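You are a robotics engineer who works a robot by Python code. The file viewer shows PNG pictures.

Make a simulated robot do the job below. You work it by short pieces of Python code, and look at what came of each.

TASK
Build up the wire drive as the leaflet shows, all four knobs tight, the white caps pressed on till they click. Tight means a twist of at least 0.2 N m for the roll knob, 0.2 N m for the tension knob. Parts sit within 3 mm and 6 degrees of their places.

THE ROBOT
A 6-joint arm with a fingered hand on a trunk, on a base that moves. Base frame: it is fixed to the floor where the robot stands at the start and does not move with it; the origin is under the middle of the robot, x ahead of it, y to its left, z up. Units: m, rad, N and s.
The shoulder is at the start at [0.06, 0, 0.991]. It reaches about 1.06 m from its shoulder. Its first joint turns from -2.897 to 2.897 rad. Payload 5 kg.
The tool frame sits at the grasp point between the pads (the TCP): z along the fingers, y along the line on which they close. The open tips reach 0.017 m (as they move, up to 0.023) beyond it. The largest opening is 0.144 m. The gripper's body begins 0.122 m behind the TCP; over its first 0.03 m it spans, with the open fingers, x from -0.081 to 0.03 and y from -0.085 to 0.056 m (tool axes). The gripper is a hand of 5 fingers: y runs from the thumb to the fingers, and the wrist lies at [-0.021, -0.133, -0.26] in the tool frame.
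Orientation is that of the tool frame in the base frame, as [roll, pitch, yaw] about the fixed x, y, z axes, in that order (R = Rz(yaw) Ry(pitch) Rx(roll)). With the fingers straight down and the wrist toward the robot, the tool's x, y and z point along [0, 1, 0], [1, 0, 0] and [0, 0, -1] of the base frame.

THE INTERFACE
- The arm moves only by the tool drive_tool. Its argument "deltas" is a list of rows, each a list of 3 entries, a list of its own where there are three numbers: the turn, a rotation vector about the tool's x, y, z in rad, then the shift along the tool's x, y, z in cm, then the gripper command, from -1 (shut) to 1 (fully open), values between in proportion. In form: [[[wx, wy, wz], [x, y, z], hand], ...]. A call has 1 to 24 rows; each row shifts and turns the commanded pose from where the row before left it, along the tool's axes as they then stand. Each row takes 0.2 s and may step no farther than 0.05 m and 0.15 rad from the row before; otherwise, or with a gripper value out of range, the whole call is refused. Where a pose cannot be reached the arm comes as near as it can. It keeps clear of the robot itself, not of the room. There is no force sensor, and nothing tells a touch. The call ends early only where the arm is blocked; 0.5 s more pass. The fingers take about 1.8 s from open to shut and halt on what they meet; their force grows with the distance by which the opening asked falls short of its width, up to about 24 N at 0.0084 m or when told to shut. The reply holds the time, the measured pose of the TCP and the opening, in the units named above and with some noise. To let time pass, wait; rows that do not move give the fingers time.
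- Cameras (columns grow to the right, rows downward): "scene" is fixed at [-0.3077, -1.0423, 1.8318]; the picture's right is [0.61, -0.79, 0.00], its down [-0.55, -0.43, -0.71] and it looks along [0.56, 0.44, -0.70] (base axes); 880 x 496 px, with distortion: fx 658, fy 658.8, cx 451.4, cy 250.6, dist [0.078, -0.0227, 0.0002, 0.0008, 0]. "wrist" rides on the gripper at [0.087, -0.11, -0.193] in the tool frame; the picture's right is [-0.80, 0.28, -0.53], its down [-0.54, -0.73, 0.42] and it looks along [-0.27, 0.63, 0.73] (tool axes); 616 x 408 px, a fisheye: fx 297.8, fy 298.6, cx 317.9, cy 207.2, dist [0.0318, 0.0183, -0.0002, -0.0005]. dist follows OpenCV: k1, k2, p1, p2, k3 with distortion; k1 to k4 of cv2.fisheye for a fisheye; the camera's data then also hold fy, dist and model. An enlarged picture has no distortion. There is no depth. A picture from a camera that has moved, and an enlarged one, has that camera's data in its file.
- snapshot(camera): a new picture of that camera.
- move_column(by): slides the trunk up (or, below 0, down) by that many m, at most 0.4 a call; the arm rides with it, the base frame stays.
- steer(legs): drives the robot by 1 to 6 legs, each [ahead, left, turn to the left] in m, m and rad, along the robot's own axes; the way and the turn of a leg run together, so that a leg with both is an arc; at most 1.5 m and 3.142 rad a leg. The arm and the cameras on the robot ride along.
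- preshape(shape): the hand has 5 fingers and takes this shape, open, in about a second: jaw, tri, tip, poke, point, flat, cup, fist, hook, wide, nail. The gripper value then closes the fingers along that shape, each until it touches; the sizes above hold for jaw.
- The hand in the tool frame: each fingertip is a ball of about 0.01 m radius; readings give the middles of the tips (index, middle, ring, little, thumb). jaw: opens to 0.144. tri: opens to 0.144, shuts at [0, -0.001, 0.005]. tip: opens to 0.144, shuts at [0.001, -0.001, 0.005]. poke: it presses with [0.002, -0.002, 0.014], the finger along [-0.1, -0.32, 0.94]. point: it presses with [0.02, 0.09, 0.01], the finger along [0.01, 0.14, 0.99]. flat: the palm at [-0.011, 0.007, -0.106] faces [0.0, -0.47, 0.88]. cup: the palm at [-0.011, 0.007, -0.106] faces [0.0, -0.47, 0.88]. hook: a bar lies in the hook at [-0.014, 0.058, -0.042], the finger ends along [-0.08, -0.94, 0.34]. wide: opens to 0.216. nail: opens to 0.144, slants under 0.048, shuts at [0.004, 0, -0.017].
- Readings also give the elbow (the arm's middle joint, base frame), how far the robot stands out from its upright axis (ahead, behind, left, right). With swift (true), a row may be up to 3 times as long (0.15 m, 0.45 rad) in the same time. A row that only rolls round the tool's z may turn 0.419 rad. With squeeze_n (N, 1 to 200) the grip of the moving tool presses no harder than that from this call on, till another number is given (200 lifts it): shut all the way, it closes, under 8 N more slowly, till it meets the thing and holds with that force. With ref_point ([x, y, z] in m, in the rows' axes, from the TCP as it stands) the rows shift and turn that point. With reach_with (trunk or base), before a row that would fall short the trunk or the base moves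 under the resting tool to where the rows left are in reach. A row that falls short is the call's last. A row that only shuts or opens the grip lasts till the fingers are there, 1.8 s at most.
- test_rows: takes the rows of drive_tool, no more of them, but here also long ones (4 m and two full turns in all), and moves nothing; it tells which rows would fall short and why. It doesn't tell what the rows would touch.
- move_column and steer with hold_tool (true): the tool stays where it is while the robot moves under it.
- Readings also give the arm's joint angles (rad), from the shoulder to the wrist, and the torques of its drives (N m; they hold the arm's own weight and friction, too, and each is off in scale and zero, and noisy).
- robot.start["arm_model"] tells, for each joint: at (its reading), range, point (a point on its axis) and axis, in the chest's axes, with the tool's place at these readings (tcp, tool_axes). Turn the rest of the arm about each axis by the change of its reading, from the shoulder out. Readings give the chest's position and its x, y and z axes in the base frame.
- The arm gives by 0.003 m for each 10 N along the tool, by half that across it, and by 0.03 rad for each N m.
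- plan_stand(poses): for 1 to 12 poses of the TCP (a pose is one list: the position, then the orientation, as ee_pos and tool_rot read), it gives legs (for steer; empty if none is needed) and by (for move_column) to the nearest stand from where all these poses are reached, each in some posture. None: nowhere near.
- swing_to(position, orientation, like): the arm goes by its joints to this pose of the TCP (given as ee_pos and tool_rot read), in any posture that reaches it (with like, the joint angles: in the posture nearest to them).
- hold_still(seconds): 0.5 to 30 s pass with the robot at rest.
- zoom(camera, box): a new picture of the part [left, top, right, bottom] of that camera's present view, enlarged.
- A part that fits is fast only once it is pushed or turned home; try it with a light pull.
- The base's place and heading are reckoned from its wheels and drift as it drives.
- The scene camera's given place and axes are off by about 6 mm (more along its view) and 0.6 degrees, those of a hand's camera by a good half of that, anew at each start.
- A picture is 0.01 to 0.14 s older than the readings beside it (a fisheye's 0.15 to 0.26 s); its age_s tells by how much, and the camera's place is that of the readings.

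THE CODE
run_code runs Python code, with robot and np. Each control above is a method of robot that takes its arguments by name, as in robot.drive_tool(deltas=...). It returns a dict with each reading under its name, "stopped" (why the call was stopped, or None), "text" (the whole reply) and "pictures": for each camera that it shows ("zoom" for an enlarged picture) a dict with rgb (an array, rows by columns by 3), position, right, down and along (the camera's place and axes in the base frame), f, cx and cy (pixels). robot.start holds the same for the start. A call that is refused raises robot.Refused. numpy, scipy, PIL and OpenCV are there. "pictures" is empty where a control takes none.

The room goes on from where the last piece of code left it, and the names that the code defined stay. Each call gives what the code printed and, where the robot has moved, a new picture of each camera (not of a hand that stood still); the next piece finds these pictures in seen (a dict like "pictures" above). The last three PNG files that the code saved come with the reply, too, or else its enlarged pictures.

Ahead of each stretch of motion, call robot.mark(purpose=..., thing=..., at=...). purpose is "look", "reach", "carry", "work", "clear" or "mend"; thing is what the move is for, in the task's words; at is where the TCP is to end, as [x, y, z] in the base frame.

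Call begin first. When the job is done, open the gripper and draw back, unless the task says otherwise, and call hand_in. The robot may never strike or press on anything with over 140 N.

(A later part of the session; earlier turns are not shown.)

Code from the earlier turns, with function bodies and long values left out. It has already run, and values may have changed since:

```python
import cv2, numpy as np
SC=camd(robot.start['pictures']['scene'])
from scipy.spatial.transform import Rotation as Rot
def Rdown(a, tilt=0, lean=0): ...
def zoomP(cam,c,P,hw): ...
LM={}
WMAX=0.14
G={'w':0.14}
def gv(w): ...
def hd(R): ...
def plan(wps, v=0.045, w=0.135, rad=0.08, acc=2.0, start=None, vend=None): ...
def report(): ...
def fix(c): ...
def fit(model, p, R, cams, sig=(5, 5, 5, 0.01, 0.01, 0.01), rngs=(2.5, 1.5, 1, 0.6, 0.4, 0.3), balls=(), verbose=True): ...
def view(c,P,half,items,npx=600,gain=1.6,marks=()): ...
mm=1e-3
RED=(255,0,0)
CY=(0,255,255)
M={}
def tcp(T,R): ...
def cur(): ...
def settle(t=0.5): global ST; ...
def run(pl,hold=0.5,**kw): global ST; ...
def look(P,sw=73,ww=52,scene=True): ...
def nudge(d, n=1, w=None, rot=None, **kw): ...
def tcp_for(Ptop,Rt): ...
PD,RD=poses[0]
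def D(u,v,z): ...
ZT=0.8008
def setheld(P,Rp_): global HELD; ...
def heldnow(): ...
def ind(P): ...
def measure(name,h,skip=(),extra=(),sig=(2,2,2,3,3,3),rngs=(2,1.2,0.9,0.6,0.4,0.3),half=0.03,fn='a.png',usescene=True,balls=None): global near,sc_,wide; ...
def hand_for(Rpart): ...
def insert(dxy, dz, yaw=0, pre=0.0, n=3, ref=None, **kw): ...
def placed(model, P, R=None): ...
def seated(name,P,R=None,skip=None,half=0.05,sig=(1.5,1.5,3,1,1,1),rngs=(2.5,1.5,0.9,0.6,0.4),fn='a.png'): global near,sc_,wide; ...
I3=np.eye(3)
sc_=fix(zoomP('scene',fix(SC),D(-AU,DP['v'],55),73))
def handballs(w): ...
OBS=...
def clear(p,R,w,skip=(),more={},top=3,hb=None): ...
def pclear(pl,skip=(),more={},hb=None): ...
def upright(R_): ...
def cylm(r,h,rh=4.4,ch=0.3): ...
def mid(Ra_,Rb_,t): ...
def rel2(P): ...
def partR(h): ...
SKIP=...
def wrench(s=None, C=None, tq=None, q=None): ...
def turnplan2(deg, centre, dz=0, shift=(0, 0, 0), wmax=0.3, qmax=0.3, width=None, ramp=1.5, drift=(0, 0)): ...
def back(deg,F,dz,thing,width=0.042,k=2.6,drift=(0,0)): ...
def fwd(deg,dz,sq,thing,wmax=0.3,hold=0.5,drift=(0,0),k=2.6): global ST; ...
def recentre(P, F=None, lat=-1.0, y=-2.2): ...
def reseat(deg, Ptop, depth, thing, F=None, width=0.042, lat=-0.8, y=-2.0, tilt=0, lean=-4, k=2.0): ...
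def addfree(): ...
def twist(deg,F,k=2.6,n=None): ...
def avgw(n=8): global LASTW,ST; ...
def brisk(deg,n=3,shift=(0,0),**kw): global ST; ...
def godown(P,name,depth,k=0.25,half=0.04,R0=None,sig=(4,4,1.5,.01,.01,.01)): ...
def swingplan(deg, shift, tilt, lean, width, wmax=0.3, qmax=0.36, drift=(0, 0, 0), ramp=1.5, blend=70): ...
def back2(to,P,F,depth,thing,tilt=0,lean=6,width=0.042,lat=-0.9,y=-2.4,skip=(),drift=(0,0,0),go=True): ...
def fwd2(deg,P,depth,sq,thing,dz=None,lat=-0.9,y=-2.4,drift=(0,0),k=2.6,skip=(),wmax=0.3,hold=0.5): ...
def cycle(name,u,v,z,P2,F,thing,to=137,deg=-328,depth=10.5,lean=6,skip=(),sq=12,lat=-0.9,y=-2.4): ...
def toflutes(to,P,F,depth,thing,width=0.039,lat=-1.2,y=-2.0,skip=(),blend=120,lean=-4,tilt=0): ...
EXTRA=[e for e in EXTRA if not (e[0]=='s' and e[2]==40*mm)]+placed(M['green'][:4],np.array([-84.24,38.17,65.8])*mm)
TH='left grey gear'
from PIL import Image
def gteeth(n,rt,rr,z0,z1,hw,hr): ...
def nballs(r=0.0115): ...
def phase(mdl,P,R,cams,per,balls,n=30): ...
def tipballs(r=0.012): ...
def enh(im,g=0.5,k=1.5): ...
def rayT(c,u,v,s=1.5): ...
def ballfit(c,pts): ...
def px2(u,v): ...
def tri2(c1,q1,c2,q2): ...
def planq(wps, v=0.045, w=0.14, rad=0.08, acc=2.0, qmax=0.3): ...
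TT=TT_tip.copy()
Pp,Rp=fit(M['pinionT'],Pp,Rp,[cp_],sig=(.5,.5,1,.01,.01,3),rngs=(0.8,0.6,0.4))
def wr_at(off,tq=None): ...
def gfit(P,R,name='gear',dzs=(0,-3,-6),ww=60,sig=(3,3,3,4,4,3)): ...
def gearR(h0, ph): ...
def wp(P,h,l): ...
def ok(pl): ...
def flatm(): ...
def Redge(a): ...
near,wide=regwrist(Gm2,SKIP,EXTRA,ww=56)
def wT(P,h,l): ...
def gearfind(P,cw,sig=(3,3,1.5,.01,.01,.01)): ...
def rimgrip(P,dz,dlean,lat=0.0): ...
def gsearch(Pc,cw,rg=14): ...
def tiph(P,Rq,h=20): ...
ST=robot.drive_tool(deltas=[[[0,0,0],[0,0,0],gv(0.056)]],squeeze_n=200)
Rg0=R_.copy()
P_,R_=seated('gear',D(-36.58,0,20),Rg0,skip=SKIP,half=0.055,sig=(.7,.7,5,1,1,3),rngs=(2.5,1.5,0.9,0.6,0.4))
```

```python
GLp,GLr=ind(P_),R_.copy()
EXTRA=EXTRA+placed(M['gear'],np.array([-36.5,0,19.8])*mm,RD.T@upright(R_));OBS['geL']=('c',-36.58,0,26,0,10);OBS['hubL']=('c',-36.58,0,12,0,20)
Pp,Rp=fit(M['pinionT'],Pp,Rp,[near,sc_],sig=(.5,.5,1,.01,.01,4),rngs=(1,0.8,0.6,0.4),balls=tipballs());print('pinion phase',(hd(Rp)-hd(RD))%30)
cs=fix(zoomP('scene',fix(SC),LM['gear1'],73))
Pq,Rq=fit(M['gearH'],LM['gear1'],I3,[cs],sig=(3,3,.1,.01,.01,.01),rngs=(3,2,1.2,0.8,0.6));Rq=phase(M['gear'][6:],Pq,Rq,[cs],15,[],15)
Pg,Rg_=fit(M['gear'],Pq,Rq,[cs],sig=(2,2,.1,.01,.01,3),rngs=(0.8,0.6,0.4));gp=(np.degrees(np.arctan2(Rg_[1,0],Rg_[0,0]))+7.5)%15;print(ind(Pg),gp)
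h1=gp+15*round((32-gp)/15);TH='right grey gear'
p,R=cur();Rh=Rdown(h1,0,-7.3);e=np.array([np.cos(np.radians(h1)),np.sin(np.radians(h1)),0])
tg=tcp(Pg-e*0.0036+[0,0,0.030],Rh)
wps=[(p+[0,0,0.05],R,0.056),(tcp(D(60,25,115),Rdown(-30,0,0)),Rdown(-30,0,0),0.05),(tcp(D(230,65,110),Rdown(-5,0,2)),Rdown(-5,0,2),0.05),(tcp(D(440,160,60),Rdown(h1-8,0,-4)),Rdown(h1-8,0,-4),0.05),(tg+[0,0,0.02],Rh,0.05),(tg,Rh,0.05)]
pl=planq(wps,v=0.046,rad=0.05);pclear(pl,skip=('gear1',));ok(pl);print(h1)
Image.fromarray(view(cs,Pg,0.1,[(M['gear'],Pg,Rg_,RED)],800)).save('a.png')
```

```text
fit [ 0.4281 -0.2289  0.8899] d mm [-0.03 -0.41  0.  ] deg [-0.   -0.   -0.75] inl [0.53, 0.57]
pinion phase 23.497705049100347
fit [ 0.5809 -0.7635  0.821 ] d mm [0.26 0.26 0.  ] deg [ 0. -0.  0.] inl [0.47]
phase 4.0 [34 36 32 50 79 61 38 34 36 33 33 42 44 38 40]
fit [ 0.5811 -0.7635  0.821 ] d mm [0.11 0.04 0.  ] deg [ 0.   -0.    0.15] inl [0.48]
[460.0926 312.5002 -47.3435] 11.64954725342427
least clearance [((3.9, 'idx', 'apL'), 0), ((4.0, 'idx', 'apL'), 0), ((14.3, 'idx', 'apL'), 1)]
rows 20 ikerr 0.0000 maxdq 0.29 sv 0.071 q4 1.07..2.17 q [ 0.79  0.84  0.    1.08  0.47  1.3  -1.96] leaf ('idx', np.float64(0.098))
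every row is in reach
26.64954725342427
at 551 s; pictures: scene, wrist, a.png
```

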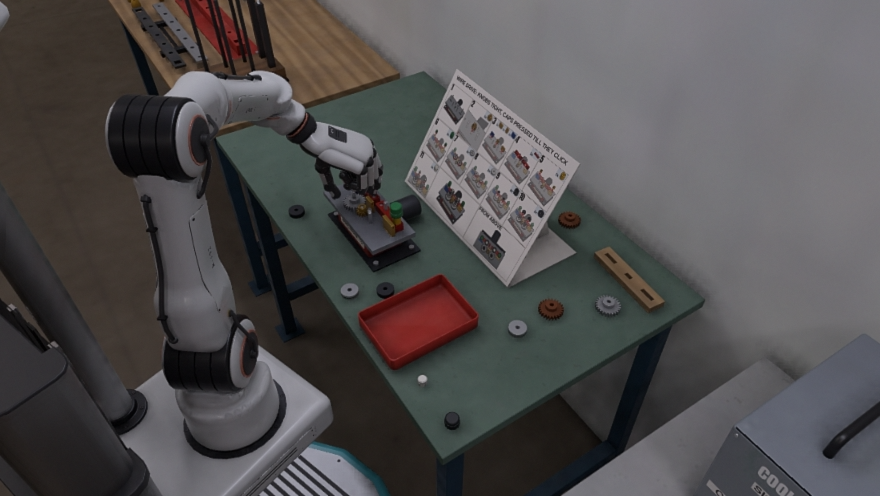

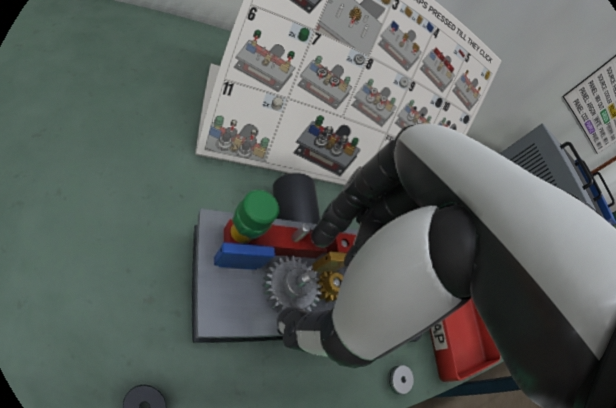

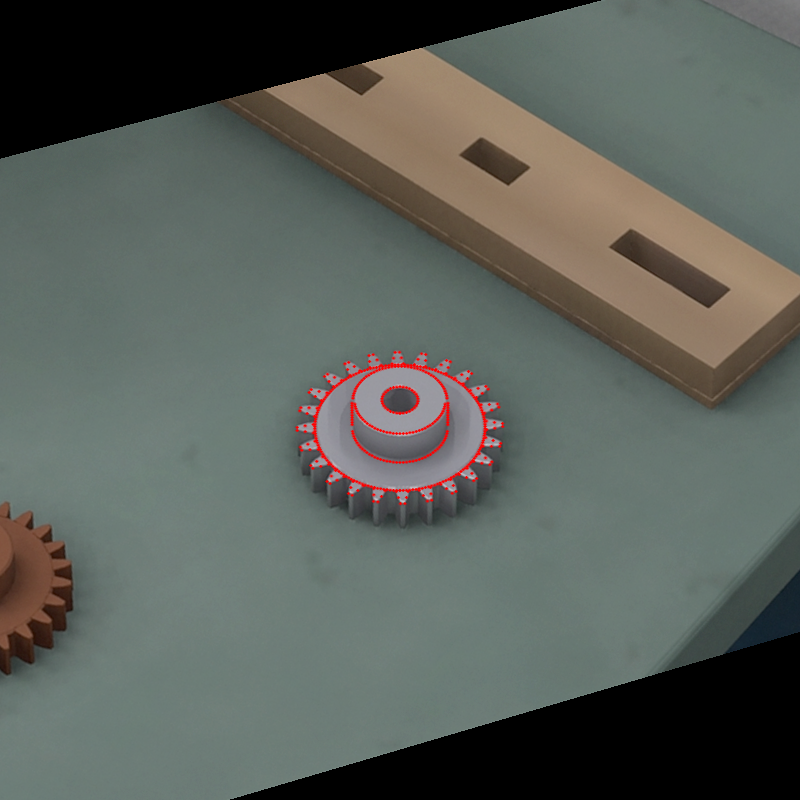

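```python
robot.mark(purpose='reach',thing=TH,at=list(map(float,tg-[0,0,0.033])))
run(pl)
cw=look(Pg-[0,0,0.008],ww=60,scene=False)[0]
Pg1,Rg1=fit(M['gearH'],Pg,Rg_,[cw],sig=(4,4,2,.01,.01,.01),rngs=(5,3,2,1.2,0.8),balls=tipballs())
Pg1,Rg1=fit(M['gear'],Pg1,Rg1,[cw],sig=(2,2,2,.01,.01,2),rngs=(0.8,0.6,0.4,0.3),balls=tipballs());print(rel2(Pg1),ind(Pg1))
Image.fromarray(view(cw,Pg1-[0,0,0.008],0.06,[(M['gear'],Pg1,Rg1,RED)],800,gain=2)).save('a.png')
```

```text
t 556.3 p [ 0.5751 -0.7655  0.8585] hd 26.5 zaxis [ 0.1123  0.0566 -0.9921] w 0.051 idx [-0.0001  0.0358  0.0063] thumb [ 0.0003 -0.0365  0.0038] stopped None
 err mm [-3.4  0.1  2.6] rot [-0.0001  0.0014 -0.0024] ee-cam [-1.3 -0.1 -0.1] tq [-0.18, -37.99, -0.52, -16.02, 2.08, 0.98, -0.01]
fit [ 0.5825 -0.7643  0.8195] d mm [ 1.49 -0.78 -1.52] deg [ 0. -0.  0.] inl [0.62]
fit [ 0.5825 -0.7643  0.8196] d mm [-0.08  0.01  0.11] deg [ 0.    0.   -0.08] inl [0.56]
[ -2.93   7.55 -33.98] [460.3928 314.0825 -48.7563]
at 556 s; pictures: scene, wrist, a.png
```

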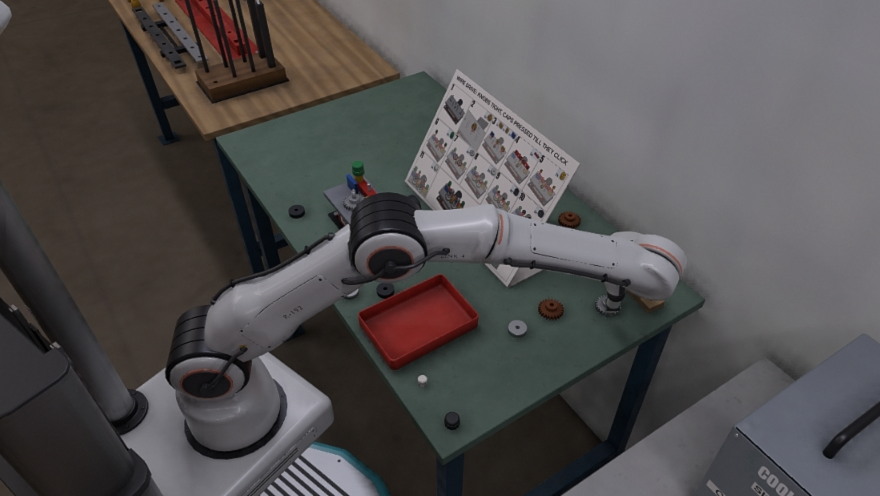

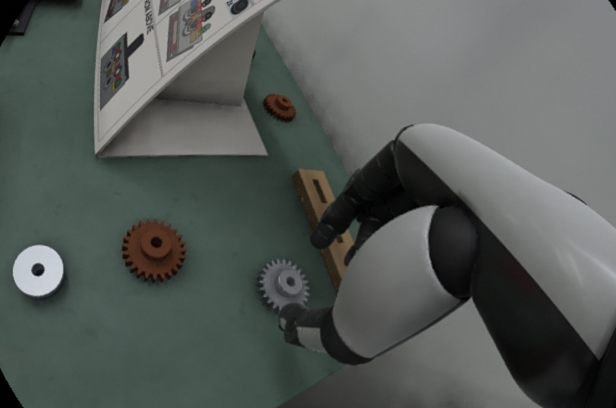

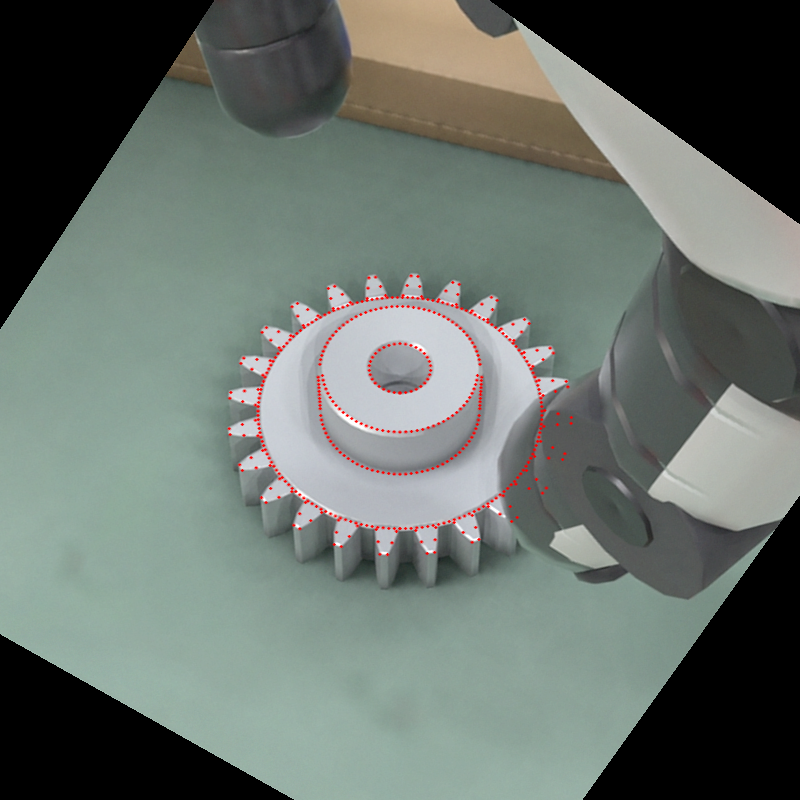

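```python
def gorel(P,rel,R1=None,w=None,k=0.8,v=0.01,**kw):
    # move so that point P lies at rel (lat,y,z in mm) from the pinch
    p,R=cur();R1=R if R1 is None else R1;e=np.r_[R1[:2,1],0];e/=np.linalg.norm(e);la=np.array([-e[1],e[0],0])
    T1=np.array(P)-(la*rel[0]+e*rel[1]+np.array([0,0,rel[2]]))*mm;T0=p+R@TT;T1[:2]=T0[:2]+k*(T1[:2]-T0[:2]);tg=tcp(T1,R1)
    run(plan([(tg+[0,0,0.55*(p[2]-tg[2])],R1,w),(tg,R1,None)],v=v,w=0.08,rad=0.006,acc=1),**kw)
gorel(Pg1,(-0.6,4.0,1.3),w=0.049);wrench()
Pg2,Rg2,cw=gfit(Pg1,Rg1,dzs=(0,),sig=(3,3,3,.01,.01,2));tiph(Pg2,Rg2)
p,R=cur();ft=np.array(ST['fingertips'])
Image.fromarray(view(cw,Pg2-[0,0,0.008],0.055,[(M['gear'],Pg2,Rg2,RED)],800,gain=2,marks=[p+R@ft[0],p+R@ft[4]])).save('a.png')
```

```text
t 558.2 p [ 0.579  -0.7637  0.8238] hd 26.7 zaxis [ 0.1103  0.0569 -0.9923] w 0.0507 idx [-0.0001  0.0358  0.0063] thumb [ 0.0003 -0.0365  0.0038] stopped None
 err mm [0.6 2.2 0.6] rot [-0.      0.0018  0.003 ] ee-cam [-0.3 -0.8  0.6] tq [0.14, -39.11, -0.44, -15.3, 2.06, 0.99, -0.01]
F uvz [-0.3  0.2 -0.4] twist -0.02 +- 0.05 res [-0.1 -1.   0.7  0.  -0.3 -0. ]
[351] [ 0.5816 -0.763   0.8202] rel [-1.28  3.07  1.26] axis [-0. -0.  1.]
tip heights [21.8, 15.3] in hand [-0.58  2.2   3.93] [ 0.0013  0.1241 -0.9923]
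at 558 s; pictures: scene, wrist, a.png
```

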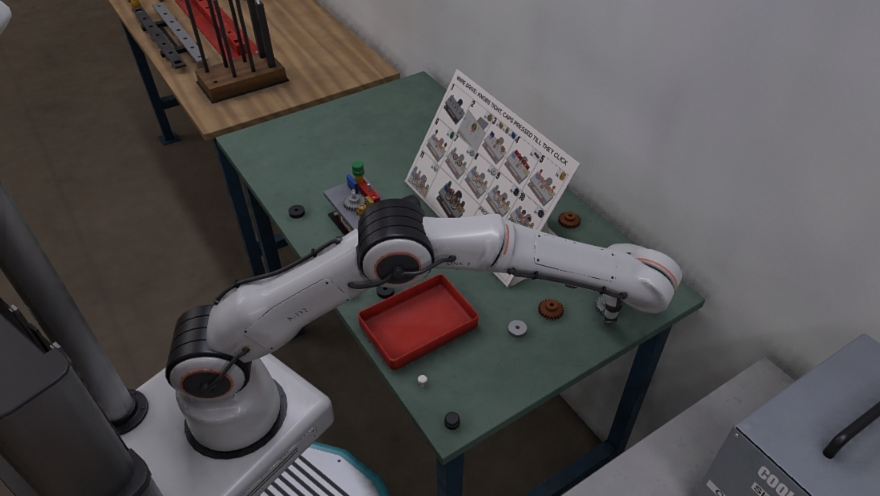

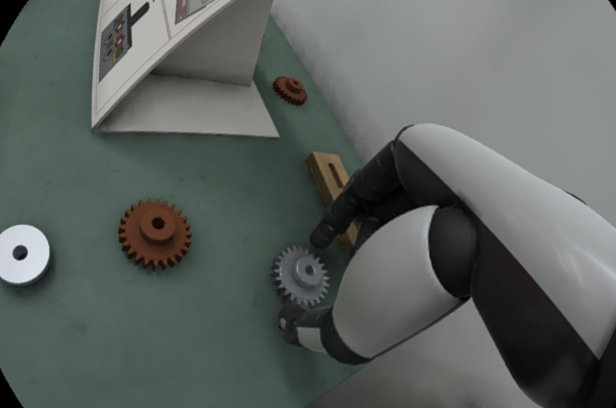

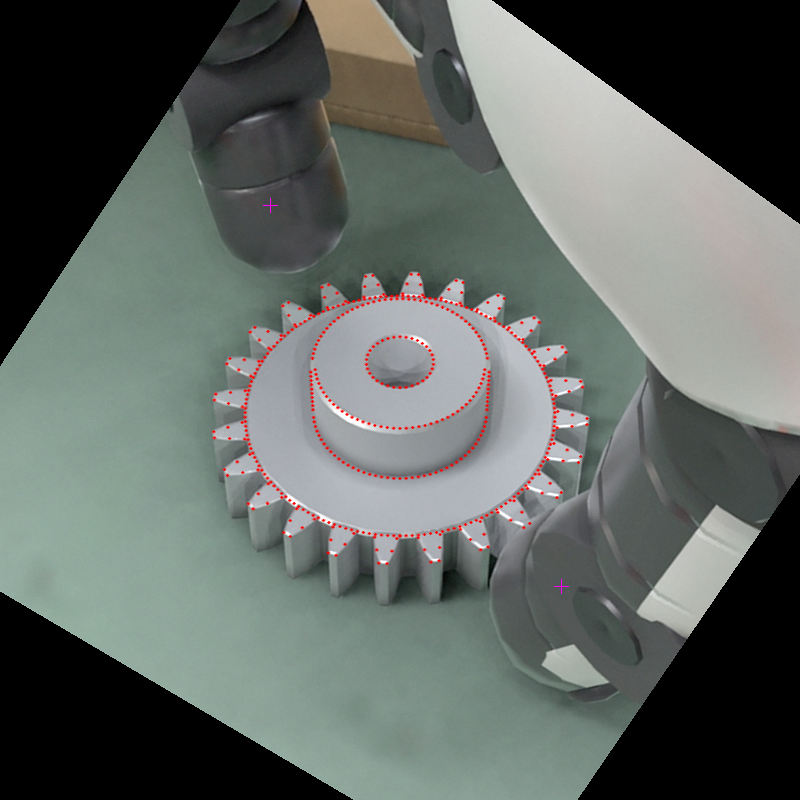

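```python
p,R=cur();d=np.array([0,0,-0.0012]);setheld(Pg2-d,Rg2)
run(dict(rows=[[[0,0,0],(100*R.T@d).tolist(),gv(0.044)],[[0,0,0],[0,0,0],-1]],P=[p+d],R=[R],w=0),hold=0,squeeze_n=3);wrench()
robot.mark(purpose='carry',thing=TH,at=list(map(float,D(36.58,0,32))))
p,R=cur();Q=Rot.from_rotvec([0,0,np.radians(11)]).as_matrix();Pe_=D(538.5,225,0);Pe_[2]=Pg2[2]
p2=Pe_+Q@(p-Pg2);p2[2]=p[2]
pl=plan([(p2,Q@R,0)],v=0.018,acc=2)
if ok(pl):
    run(pl);wrench()
    cw=look(Pe_-[0,0,0.008],ww=60,scene=False)[0];Pg3,Rg3=gsearch(Pe_,cw,8);tiph(Pg3,Rg3)
    edge=[('l',np.array([552,-50,-68.1])*mm,np.array([552,350,-67.6])*mm)];p,R=cur();ft=np.array(ST['fingertips'])
    Image.fromarray(view(cw,Pg3-[0,0,0.008],0.055,[(M['gear'],Pg3,Rg3,RED),(edge,PD,RD,CY)],800,gain=2,marks=[p+R@ft[0],p+R@ft[4]])).save('a.png')
```

```text
t 559.8 p [ 0.5787 -0.7642  0.8222] hd 26.6 zaxis [ 0.109   0.0578 -0.9924] w 0.038 idx [-0.0002  0.027   0.0054] thumb [-0.0001 -0.0301  0.0039] stopped None
 err mm [-0.3 -0.5 -0.4] rot [ 0.001   0.0014 -0.0014] ee-cam [-0.  -0.7  0.1] tq [0.23, -39.01, -0.54, -15.11, 1.92, 1.1, 0.02]
F uvz [-0.2  1.  -0.4] twist -0.02 +- 0.05 res [-0.3 -1.   0.4 -0.2 -0.3  0.1]
rows 9 ikerr 0.0000 maxdq 0.05 sv 0.081 q4 1.12..1.14 q [ 0.95  0.86  0.    1.13  0.35  1.55 -2.34] leaf ('kn1', np.float64(0.126))
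every row is in reach
t 562.4 p [ 0.4704 -0.8156  0.8243] hd 37.3 zaxis [ 0.0932  0.0782 -0.9926] w 0.0379 idx [0.0001 0.0251 0.005 ] thumb [-0.0005 -0.0275  0.0043] stopped None
 err mm [-0.4 -3.1  2.1] rot [ 0.0012  0.0032 -0.0051] ee-cam [-0.3 -0.8 -0.9] tq [0.2, -36.52, -0.55, -14.17, 1.85, 1.44, 0.02]
F uvz [-0.4  0.2  1.3] twist 0.04 +- 0.06 res [-0.5 -0.1 -0.8 -0.6 -0.1  0.3]
[(141.25890180766, np.float64(2.0), np.float64(-4.0)), (106.42800894349534, np.float64(2.0), np.float64(-2.0))]
fit [ 0.4748 -0.8139  0.8211] d mm [-0.71  0.81  0.94] deg [0. 0. 0.] inl [0.64]
phase 14.0 [50 31 27 24 16 31 32 36 36 34 24 25 26 35 55]
fit [ 0.4742 -0.8139  0.8218] d mm [-0.56 -0.03  0.69] deg [0.   0.   0.19] inl [0.54]
[541.4226 226.811  -46.5832] rel [-1.69  4.4   2.42] gaps at heading 6.7
tip heights [20.6, 14.9] in hand [-0.98  3.67  2.93] [ 0.0058  0.1216 -0.9926]
at 562 s; pictures: scene, wrist, a.png
```

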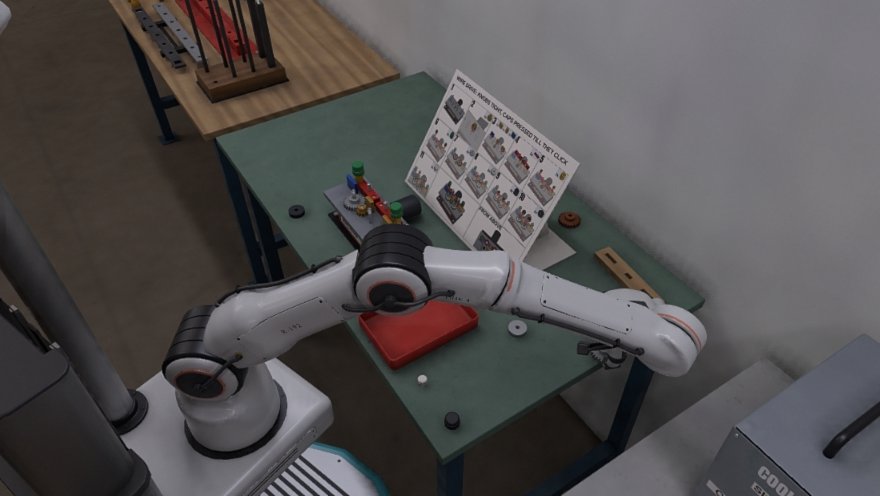

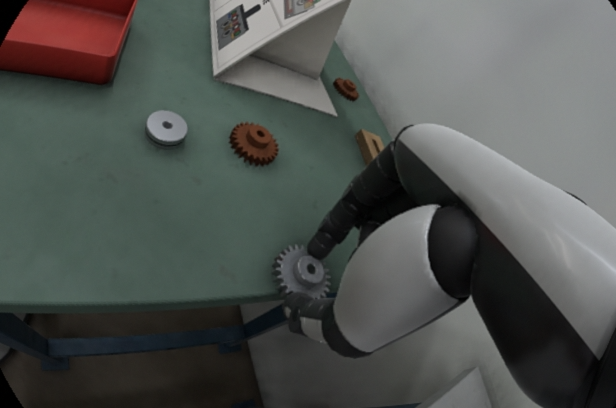

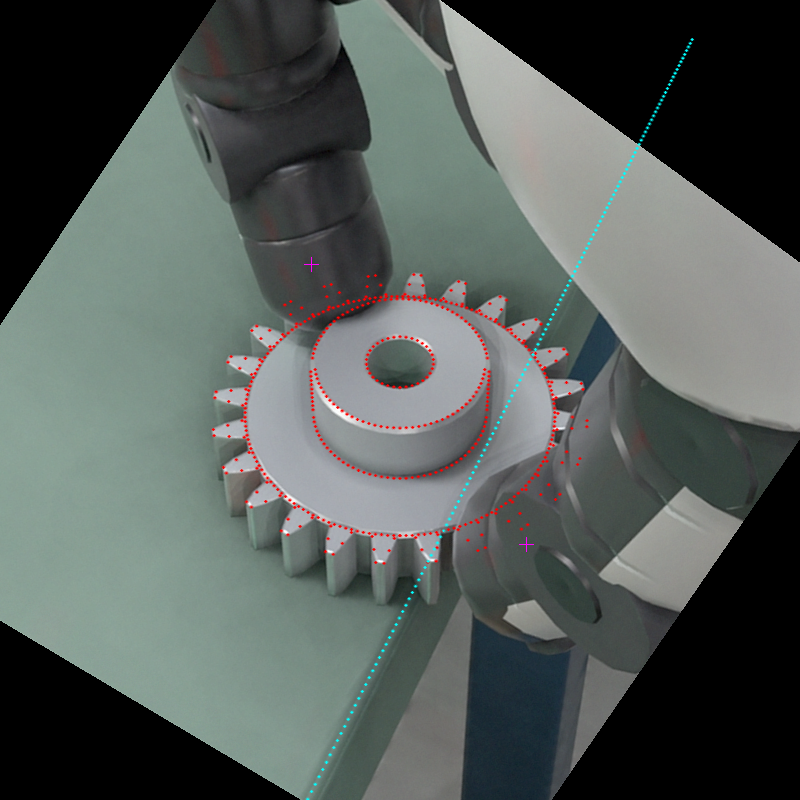

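```python
def regrip2(dz,dlean,lat=0.0,dy=0.0,wd=0.044,sq=12):
    p,R=cur();T0=p+R@TT;e=np.r_[R[:2,1],0];e/=np.linalg.norm(e);la=np.array([-e[1],e[0],0]);Q=Rot.from_rotvec(R[:,0]*np.radians(dlean)).as_matrix();p1=T0+Q@(p-T0)+[0,0,dz*mm]+(la*lat+e*dy)*mm
    rows=[[[0,0,0],[0,0,0],gv(wd)]];Pk,Rk=p,R
    for t in (0.5,1):
        Rn_=mid(R,Q@R,t);Pn=p+(p1-p)*t;rows.append([Rot.from_matrix(Rk.T@Rn_).as_rotvec().tolist(),(100*Rk.T@(Pn-Pk)).tolist(),gv(wd)]);Pk,Rk=Pn,Rn_
    rows.append([[0,0,0],[0,0,0],-1])
    run(dict(rows=rows,P=[p1],R=[Q@R],w=0),squeeze_n=sq,hold=0);wrench()
regrip2(-5.2,-5.4,-0.8,0.8)
P_,R_,c2=gfit(Pg3,Rg3,dzs=(0,));setheld(P_,R_);tiph(P_,R_);print(ind(P_))
Image.fromarray(view(c2,P_-[0,0,0.008],0.055,[(M['gear'],P_,R_,RED),(edge,PD,RD,CY)],800,gain=2)).save('a.png')
```

```text
t 564.9 p [ 0.4705 -0.8156  0.8197] hd 37.8 zaxis [ 0.1696  0.1321 -0.9766] w 0.0361 idx [-0.0004  0.0266  0.0067] thumb [-0.0003 -0.0325  0.0051] stopped None
 err mm [-0.7  0.3  0.6] rot [-0.0038 -0.0037  0.0083] ee-cam [-0.8 -1.1 -1.2] tq [0.92, -36.36, -0.54, -13.87, 1.79, 1.56, -0.09]
F uvz [-1.3  0.7  1.3] twist -0.08 +- 0.06 res [ 0.1  0.6 -0.3  0.   0.1 -0. ]
[305] [ 0.4734 -0.814   0.8221] rel [-1.21  3.22  7.31] axis [-0.0007 -0.0028  1.    ]
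tip heights [16.7, 5.7] in hand [-0.51  3.71 -1.65] [-0.0013  0.2128 -0.9771]
[541.7994 226.1327 -46.3143]
at 565 s; pictures: scene, wrist, a.png
```

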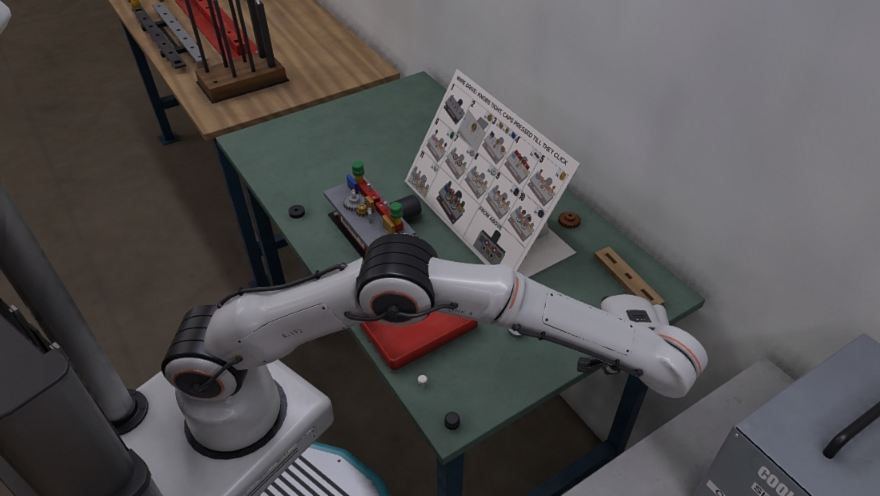

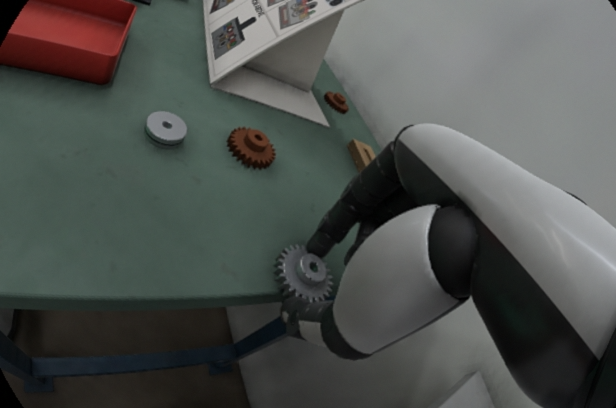

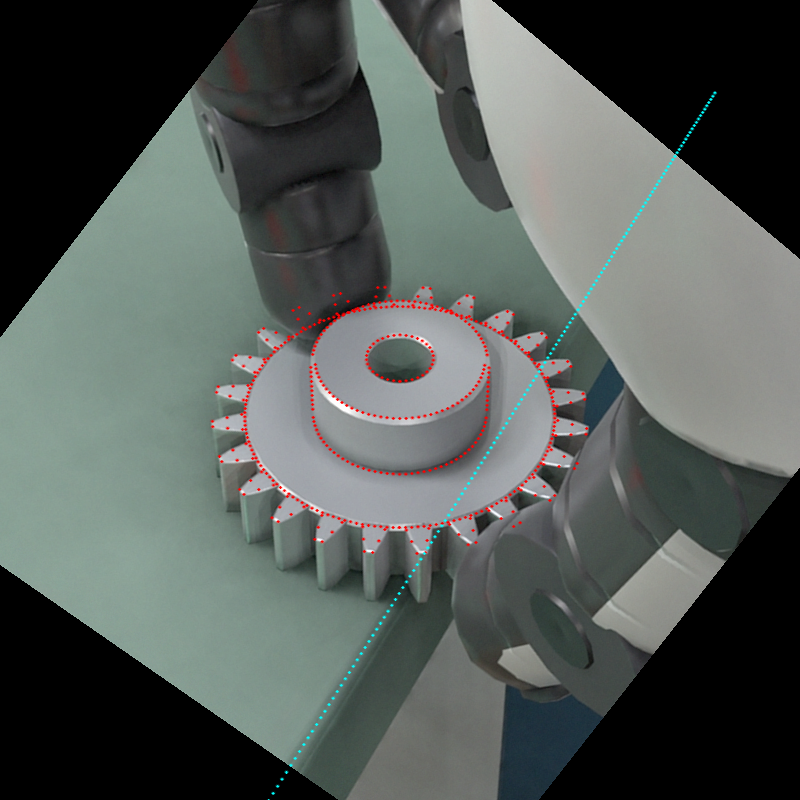

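```python
M['roll']=cylm(18.5,12,4.5,0.7)
cs=fix(zoomP('scene',fix(SC),LM['roll2'],73));Pr2,_=fit(M['roll'],LM['roll2'],I3,[cs],sig=(3,3,.1,.01,.01,.01),rngs=(3,2,1,0.6));print(ind(Pr2))
p,R=cur();Rp2=partR(20);Rt=hand_for(Rp2);e=np.r_[Rt[:2,1],0];e/=np.linalg.norm(e)
Pt=Pr2-e*0.003;Pt[2]=ZT+0.012+0.020+0.004
wps=[(p+RD@np.array([-4,0,11])*mm,R,None),(p+RD@np.array([-30,-22,19])*mm,mid(R,Rt,0.25),None),(tcp_for(Pt+RD@np.array([30,15,3])*mm,mid(R,Rt,0.85)),mid(R,Rt,0.85),None),(tcp_for(Pt,Rt),Rt,None)]
pl=planq(wps,v=0.028,w=0.1,rad=0.008,acc=2);pclear(pl,skip=('roll2','gear1','table'),hb=lambda w:handballs(0.038));print([(ind(q_)-ind(p)).round() for q_ in pl['P'][:4]])
if ok(pl):
    run(pl);wrench()
    P4,R4,c4=gfit(*heldnow(),dzs=(0,-2));tiph(P4,R4);print(ind(P4),P4[2]-ZT)
    Image.fromarray(view(c4,P4-[0,0,0.012],0.05,[(M['gear'],P4,R4,RED)],800,gain=2.2)).save('a.png')
```

```text
fit [ 0.416  -0.654   0.8124] d mm [-0.25 -0.89 -0.  ] deg [-0. -0. -0.] inl [0.28]
[407.7882 121.491  -56.4935]
least clearance [((23.2, 'inail', 'brown2'), 5), ((23.8, 'inail', 'brown2'), 5), ((25.0, 'inail', 'brown2'), 4)]
[array([0., 0., 0.]), array([-2., -0.,  6.]), array([-15., -10.,  14.]), array([-34., -26.,  19.])]
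rows 9 ikerr 0.0000 maxdq 0.17 sv 0.084 q4 1.12..2.03 q [ 0.9   0.3   0.    2.03  0.89  1.05 -2.35] leaf ('idx', np.float64(0.096))
every row is in reach
t 568.4 p [ 0.4114 -0.6541  0.8321] hd 20.1 zaxis [ 0.1942  0.0768 -0.9779] w 0.0324 idx [0.0006 0.0273 0.0058] thumb [-0.0004 -0.0288  0.0043] stopped None
 err mm [ 1.4  1.6 -2.3] rot [0.0018 0.0045 0.0029] ee-cam [-1.6 -2.   1.4] tq [-0.21, -25.97, -0.49, -12.94, 1.95, 2.03, 0.01]
F uvz [ 0.2 -0.2 -1.4] twist -0.03 +- 0.06 res [-0.1 -1.1  0.7  0.2 -0.2 -0.1]
[303, 301] [ 0.4149 -0.6525  0.8346] rel [-0.47  3.8   7.4 ] axis [-0.013   0.077   0.9969]
tip heights [17.9, 6.8] in hand [ 0.27  4.26 -1.65] [ 0.0819  0.2221 -0.9716]
[406.7307 119.8857 -34.304 ] 0.03384355015100993
at 568 s; pictures: scene, wrist, a.png
```

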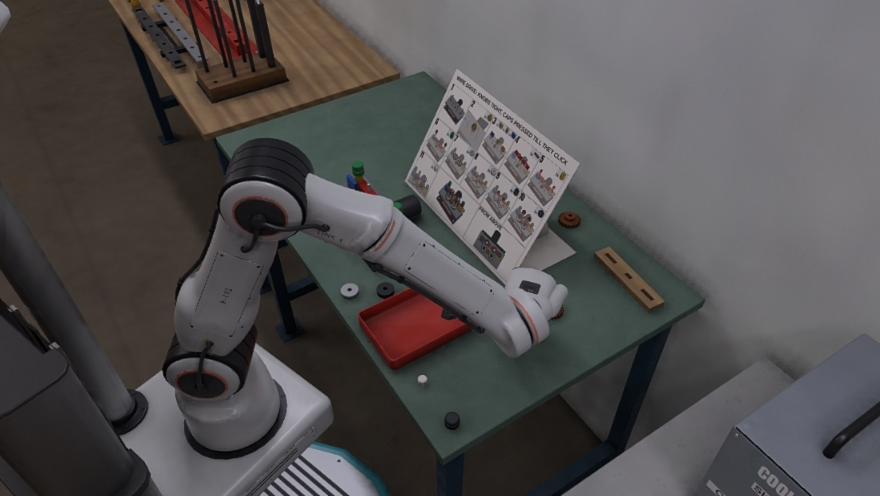

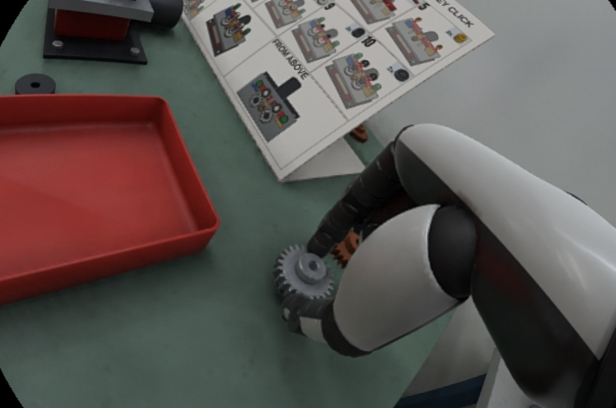

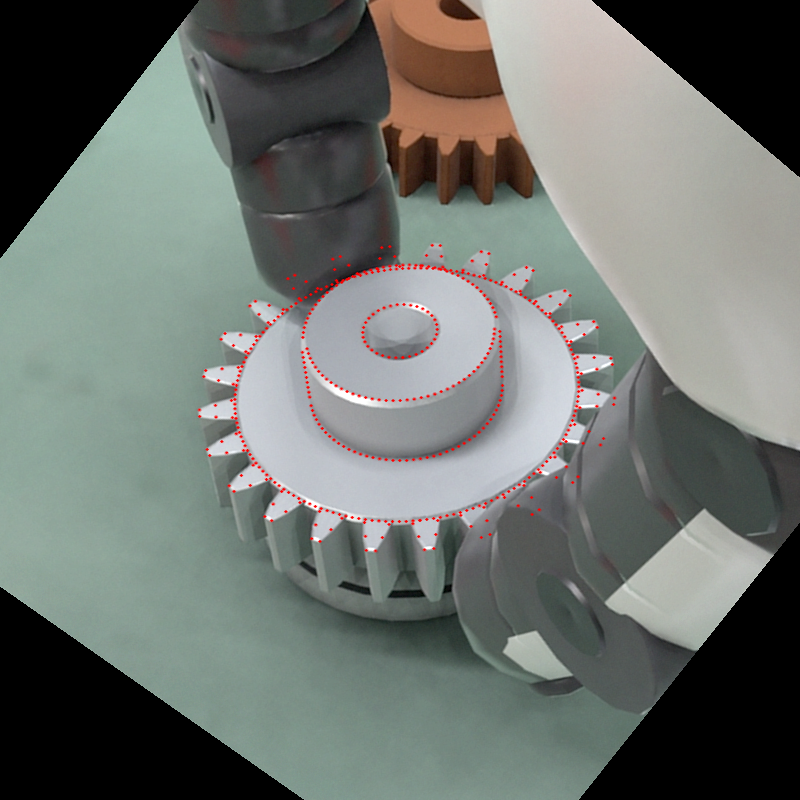

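```python
p,R=cur();e=np.r_[R[:2,1],0];e/=np.linalg.norm(e);T0=p+R@TT
Ra=R;Rb=Rdown(hd(R),0,-6);L=[(T0+[0,0,-0.0022],R,-1),(T0+[0,0,0.001]+e*0.001,R,gv(0.048)),(T0+[0,0,0.003]+e*0.004,mid(R,Rb,0.4),gv(0.062)),(T0+[0,0,0.003]+e*0.0065,Rb,gv(0.062))]
def rowsof(L):
    Pk,Rk=cur();rows=[]
    for T_,Rn_,g in L:
        Pn=tcp(T_,Rn_);rows.append([Rot.from_matrix(Rk.T@Rn_).as_rotvec().tolist(),(100*Rk.T@(Pn-Pk)).tolist(),g]);Pk,Rk=Pn,Rn_
    return dict(rows=rows,P=[Pk],R=[Rk],w=(L[-1][2]+1)/2*WMAX)
run(rowsof(L));wrench()
P=P4.copy();P[2]=0.8328;cw=look(P-[0,0,0.008],ww=60,scene=False)[0];Pg1,Rg1=gsearch(P,cw,10)
p,R=cur();ft=np.array(ST['fingertips']);tiph(Pg1,Rg1)
Image.fromarray(view(cw,Pg1-[0,0,0.012],0.055,[(M['gear'],Pg1,Rg1,RED)],800,gain=2,marks=[p+R@ft[0],p+R@ft[4]])).save('a.png')
```

```text
t 570.2 p [ 0.4177 -0.6516  0.8362] hd 19.8 zaxis [ 0.101   0.0393 -0.9941] w 0.0619 idx [-0.0012  0.0424  0.0067] thumb [ 0.0003 -0.0442  0.0035] stopped None
 err mm [-0.2  0.1  1.1] rot [ 0.004  -0.0026 -0.0062] ee-cam [-1.  -0.8 -0.8] tq [0.03, -25.25, -0.13, -12.95, 1.63, 1.35, -0.08]
F uvz [-0.1  0.  -0.1] twist -0.08 +- 0.05 res [ 0.6 -0.5  1.3  0.9  0.1 -0.6]
[(188.2517930160879, np.float64(4.0), np.float64(0.0)), (117.33294691499663, np.float64(6.0), np.float64(0.0))]
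fit [ 0.4191 -0.6527  0.8332] d mm [ 0.25 -0.17  0.36] deg [ 0.  0. -0.] inl [0.73]
phase 13.0 [38 41 27 46 50 46 53 47 30 39 37 45 80 82 55]
fit [ 0.4188 -0.6526  0.8336] d mm [-0.35  0.06  0.42] deg [ 0.    0.   -0.77] inl [0.66]
[405.6165 123.6225 -35.3526] rel [-2.07  1.08  2.27] gaps at heading 4.7
tip heights [20.5, 14.3] in hand [-1.36  0.32  2.65] [ 0.0028  0.1083 -0.9941]
at 570 s; pictures: scene, wrist, a.png
```

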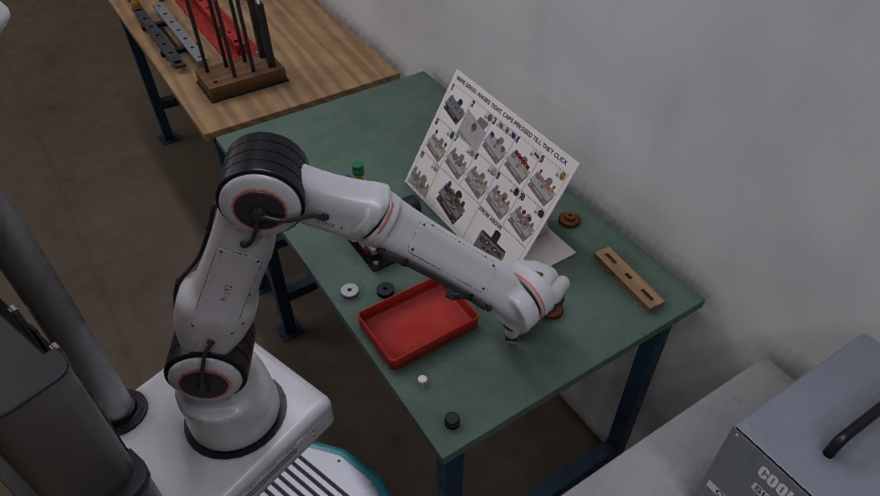

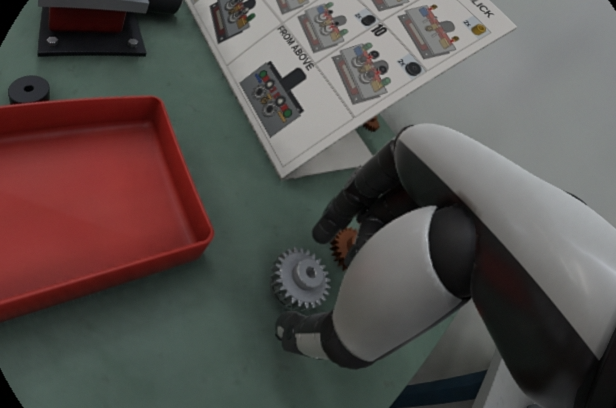

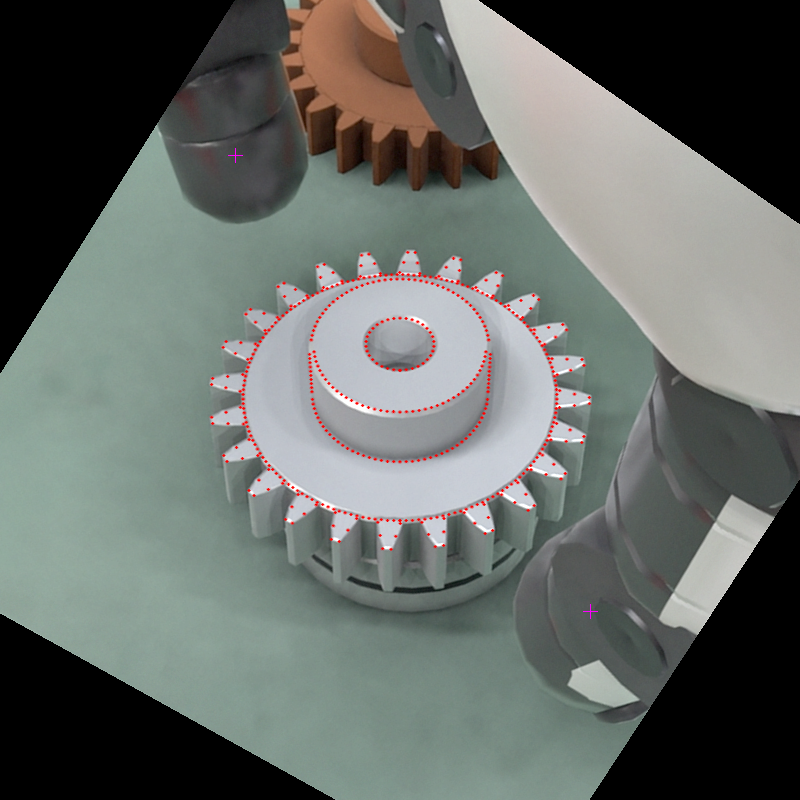

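```python
gorel(Pg1,(-0.7,-1.2,15.0),R1=Rdown(19.7,0,-0.6),w=0.058,k=0.9,v=0.007)
Pg2,Rg2,cw=gfit(Pg1,Rg1,dzs=(0,),sig=(3,3,3,.01,.01,2));tiph(Pg2,Rg2)
def shutat(P,Rq,rel,sq,up=0.012,at=None,thr=0.6):
    p,R=cur();e=np.r_[R[:2,1],0];e/=np.linalg.norm(e);la=np.array([-e[1],e[0],0]);dd=rel2(P)-np.array(rel);d=(la*dd[0]+e*dd[1]+np.array([0,0,dd[2]]))*mm;rows=[]
    if abs(dd[0])>thr or abs(dd[1])>2 or abs(dd[2])>0.7: rows.append([[0,0,0],(100*R.T@d).tolist(),gv(G['w'])])
    else: d=np.zeros(3)
    setheld(P-d,Rq);rows.append([[0,0,0],[0,0,0],-1]);run(dict(rows=rows,P=[p+d],R=[R],w=0),hold=0,squeeze_n=sq)
    robot.mark(purpose='carry',thing=TH,at=list(map(float,at)));nudge([0,0,up],2);wrench()
shutat(Pg2,Rg2,(-0.7,-1.2,15.2),12,at=D(36.58,0,32))
P2,R2,c3=gfit(*heldnow(),dzs=(0,-2));setheld(P2,R2);tiph(P2,R2)
Image.fromarray(view(c3,P2-[0,0,0.012],0.055,[(M['gear'],P2,R2,RED)],800,gain=2)).save('a.png')
RpR=gearR(-45,-4.4);RtR=hand_for(RpR);print(hd(RtR),RtR[:,2])
for zb in (40,30,27): print(zb,clear(tcp_for(D(36.58,0,zb+20),RtR),RtR,0.0465,skip=('rR',),top=5))
print('open',clear(tcp_for(D(36.58,0,47),RtR),RtR,0.056,skip=('rR',),top=5))
```

```text
t 571.8 p [ 0.4206 -0.6529  0.8205] hd 19.8 zaxis [ 0.007   0.0001 -1.    ] w 0.0584 idx [0.0002 0.0411 0.0062] thumb [ 0.0007 -0.0406  0.0037] stopped None
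 err mm [ 0.  -1.  -2.9] rot [-0.0034  0.0029  0.0021] ee-cam [-0.5 -0.4  0.8] tq [-0.4, -25.52, -0.62, -13.27, 1.48, 0.85, -0.08]
[363] [ 0.4188 -0.6522  0.8313] rel [ 0.54 -0.46 15.59] axis [ 0. -0.  1.]
tip heights [3.3, 5.2] in hand [  1.2   -1.36 -10.8 ] [-0.0023  0.0066 -1.    ]
t 573.3 p [ 0.4216 -0.6512  0.8223] hd 19.8 zaxis [ 0.0073  0.0001 -1.    ] w 0.0448 idx [-0.0005  0.031   0.0064] thumb [ 0.0002 -0.0347  0.0047] stopped None
 err mm [0.8 0.3 1.4] rot [-0.     -0.0003 -0.0007] ee-cam [-0.8 -0.8 -0.6] tq [-0.55, -26.44, -0.57, -13.32, 1.56, 0.92, -0.05]
t 574.7 p [ 0.4209 -0.6503  0.8358] hd 19.8 zaxis [ 0.0078 -0.     -1.    ] w 0.0459 idx [0.     0.0313 0.0041] thumb [ 0.0002 -0.0347  0.0047] stopped None
 err mm [-0.7  0.9  1.6] rot [-0.0001 -0.0005  0.0001] ee-cam [-0.2 -2.1 -0.2] tq [0.15, -26.1, -0.35, -14.55, 1.61, 0.96, 0.02]
F uvz [-0.2  0.1 -2. ] twist 0.01 +- 0.05 res [ 0.3  0.6 -0.2  0.1  0.2 -0.1]
[348, 346] [ 0.4179 -0.6516  0.8466] rel [-0.92 -2.27 15.55] axis [-0.0152  0.0211  0.9997]
tip heights [5.2, 4.5] in hand [ -0.26  -3.16 -10.76] [ 0.0223  0.0002 -0.9998]
-44.89178530297533 [ 0.0144  0.0185 -0.9997]
40 [(2.2, 'idx', 'apR'), (6.1, 'idx', 'kR'), (9.9, 'idx', 'gR'), (13.5, 'inail', 'aR'), (14.6, 'idx', 'slR')]
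30 [(1.8, 'idx', 'apR'), (3.5, 'inail', 'aR'), (5.6, 'idx', 'gR'), (6.0, 'idx', 'kR'), (12.8, 'idx', 'slR')]
27 [(0.5, 'inail', 'aR'), (1.8, 'idx', 'apR'), (5.2, 'mid', 'kR'), (5.4, 'idx', 'gR'), (12.3, 'idx', 'slR')]
open [(0.5, 'inail', 'aR'), (3.0, 'idx', 'apR'), (4.7, 'idx', 'kR'), (7.2, 'idx', 'gR'), (10.3, 'idx', 'slR')]
at 575 s; pictures: scene, wrist, a.png
```

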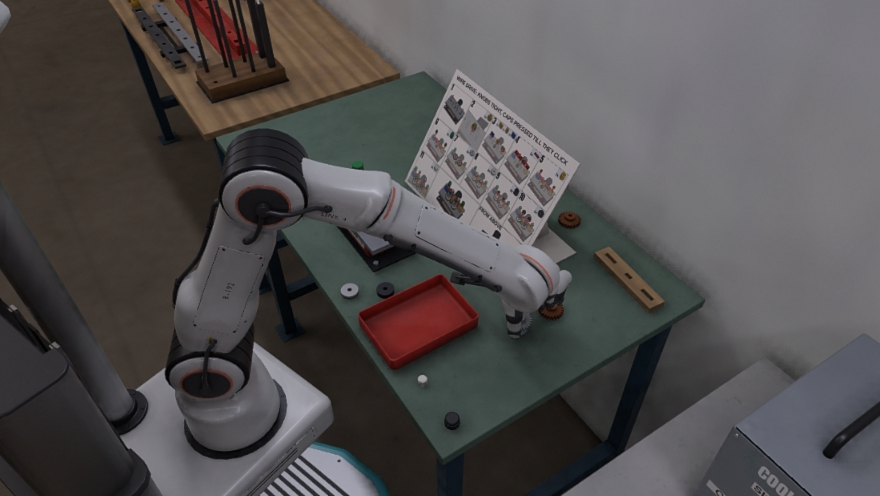

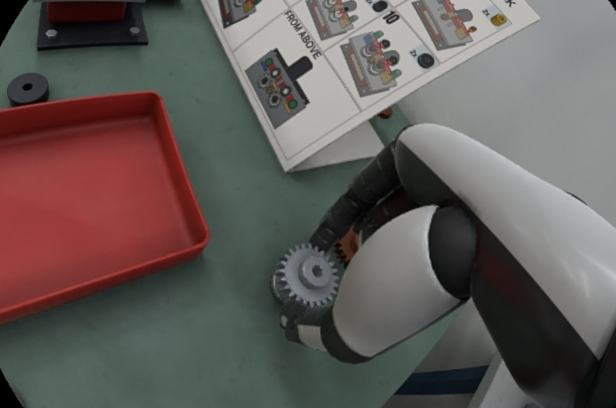

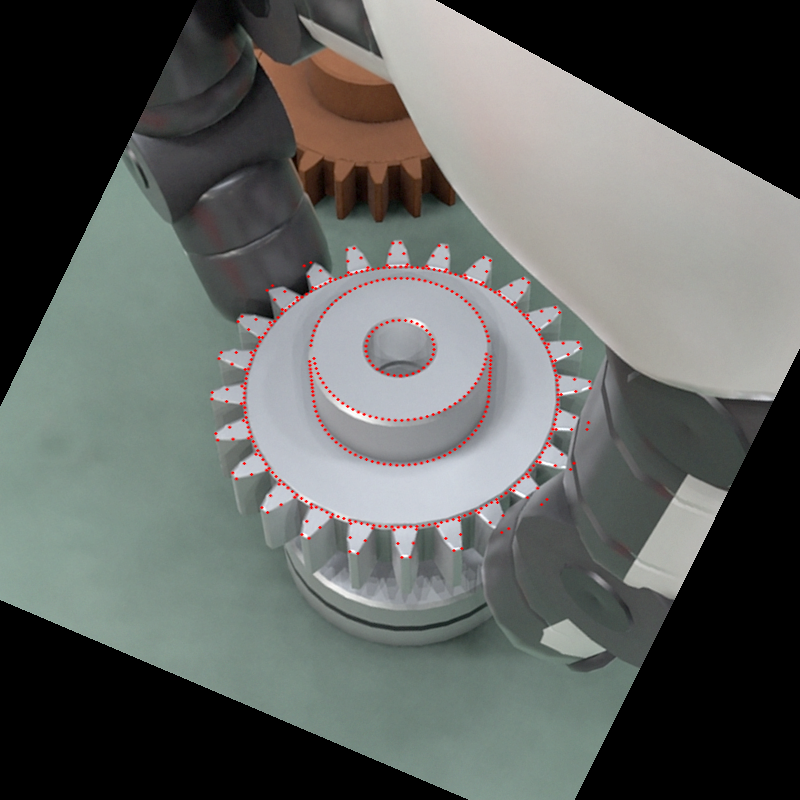

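```python
del OBS['gear1']
B2=np.array([0.0028,0.0004,-0.002])
wps=[wp(D(350,95,25),10,0),wp(D(215,65,80),-12,1),wp(D(125,28,114),-30,0),(tcp_for(D(45,0,104),RtR),RtR,None),(tcp_for(D(36.58,-1,82)-B2,RtR),RtR,None),(tcp_for(D(36.58,-0.5,64)-B2,RtR),RtR,None)]
pl=planq(wps,v=0.04,rad=0.03);pclear(pl,skip=('roll2',),hb=lambda w:handballs(0.0465))
if ok(pl):
    run(pl);wrench()
    P2,R2,c3=gfit(*heldnow(),dzs=(0,-2));setheld(P2,R2);tiph(P2,R2)
    P_,R_=measure('gear',0.02,skip=SKIP,extra=EXTRA,sig=(1,1,1,1,1,1),rngs=(0.9,0.6,0.4,0.3),half=0.055,usescene=True)
```

```text
least clearance [((5.3, 'idx', 'kR'), 14), ((5.6, 'idx', 'kR'), 15), ((6.5, 'idx', 'kR'), 15)]
rows 16 ikerr 0.0000 maxdq 0.28 sv 0.057 q4 1.97..2.24 q [-0.48 -0.07  0.    2.13 -1.06  1.15  1.36] leaf ('idx', np.float64(0.071))
every row is in reach
t 579.4 p [ 0.4176 -0.2685  0.9237] hd -44.7 zaxis [ 0.0189  0.0207 -0.9996] w 0.0459 idx [0.     0.0313 0.0041] thumb [-0.0003 -0.0346  0.0036] stopped None
 err mm [ 1.2 -2.7 -1.6] rot [ 0.0021 -0.0045  0.0027] ee-cam [-0.8 -0.2  1.4] tq [-0.06, -17.2, -0.46, -15.83, -2.22, -0.52, 0.02]
F uvz [ 0.1  0.  -1.4] twist 0.02 +- 0.04 res [ 0.3  1.1 -1.   0.3  0.2 -0.3]
[354, 354] [ 0.4148 -0.2662  0.9349] rel [-1.16 -2.59 15.93] axis [0.0203 0.0112 0.9997]
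tip heights [5.0, 5.1] in hand [ -0.02  -3.61 -11.15] [ 0.0501  0.0054 -0.9987]
reg shift mm [ 2.81 -0.44 -1.37] deg [0.12 0.07 0.1 ] scores [1700, 1699, 1698, 1697, 1685]
fit [ 0.4177 -0.2665  0.9337] d mm [0.01 0.16 0.24] deg [ 0.21 -0.02 -0.18] inl [0.74, 0.32]
top [39.05  1.41 63.71] bottom [39.33  1.09 43.72] rel [-2.6  1.1 16.2] axis [-0.014  0.016  1.   ] yaw 56.5
at 579 s; pictures: scene, wrist, a.png
```

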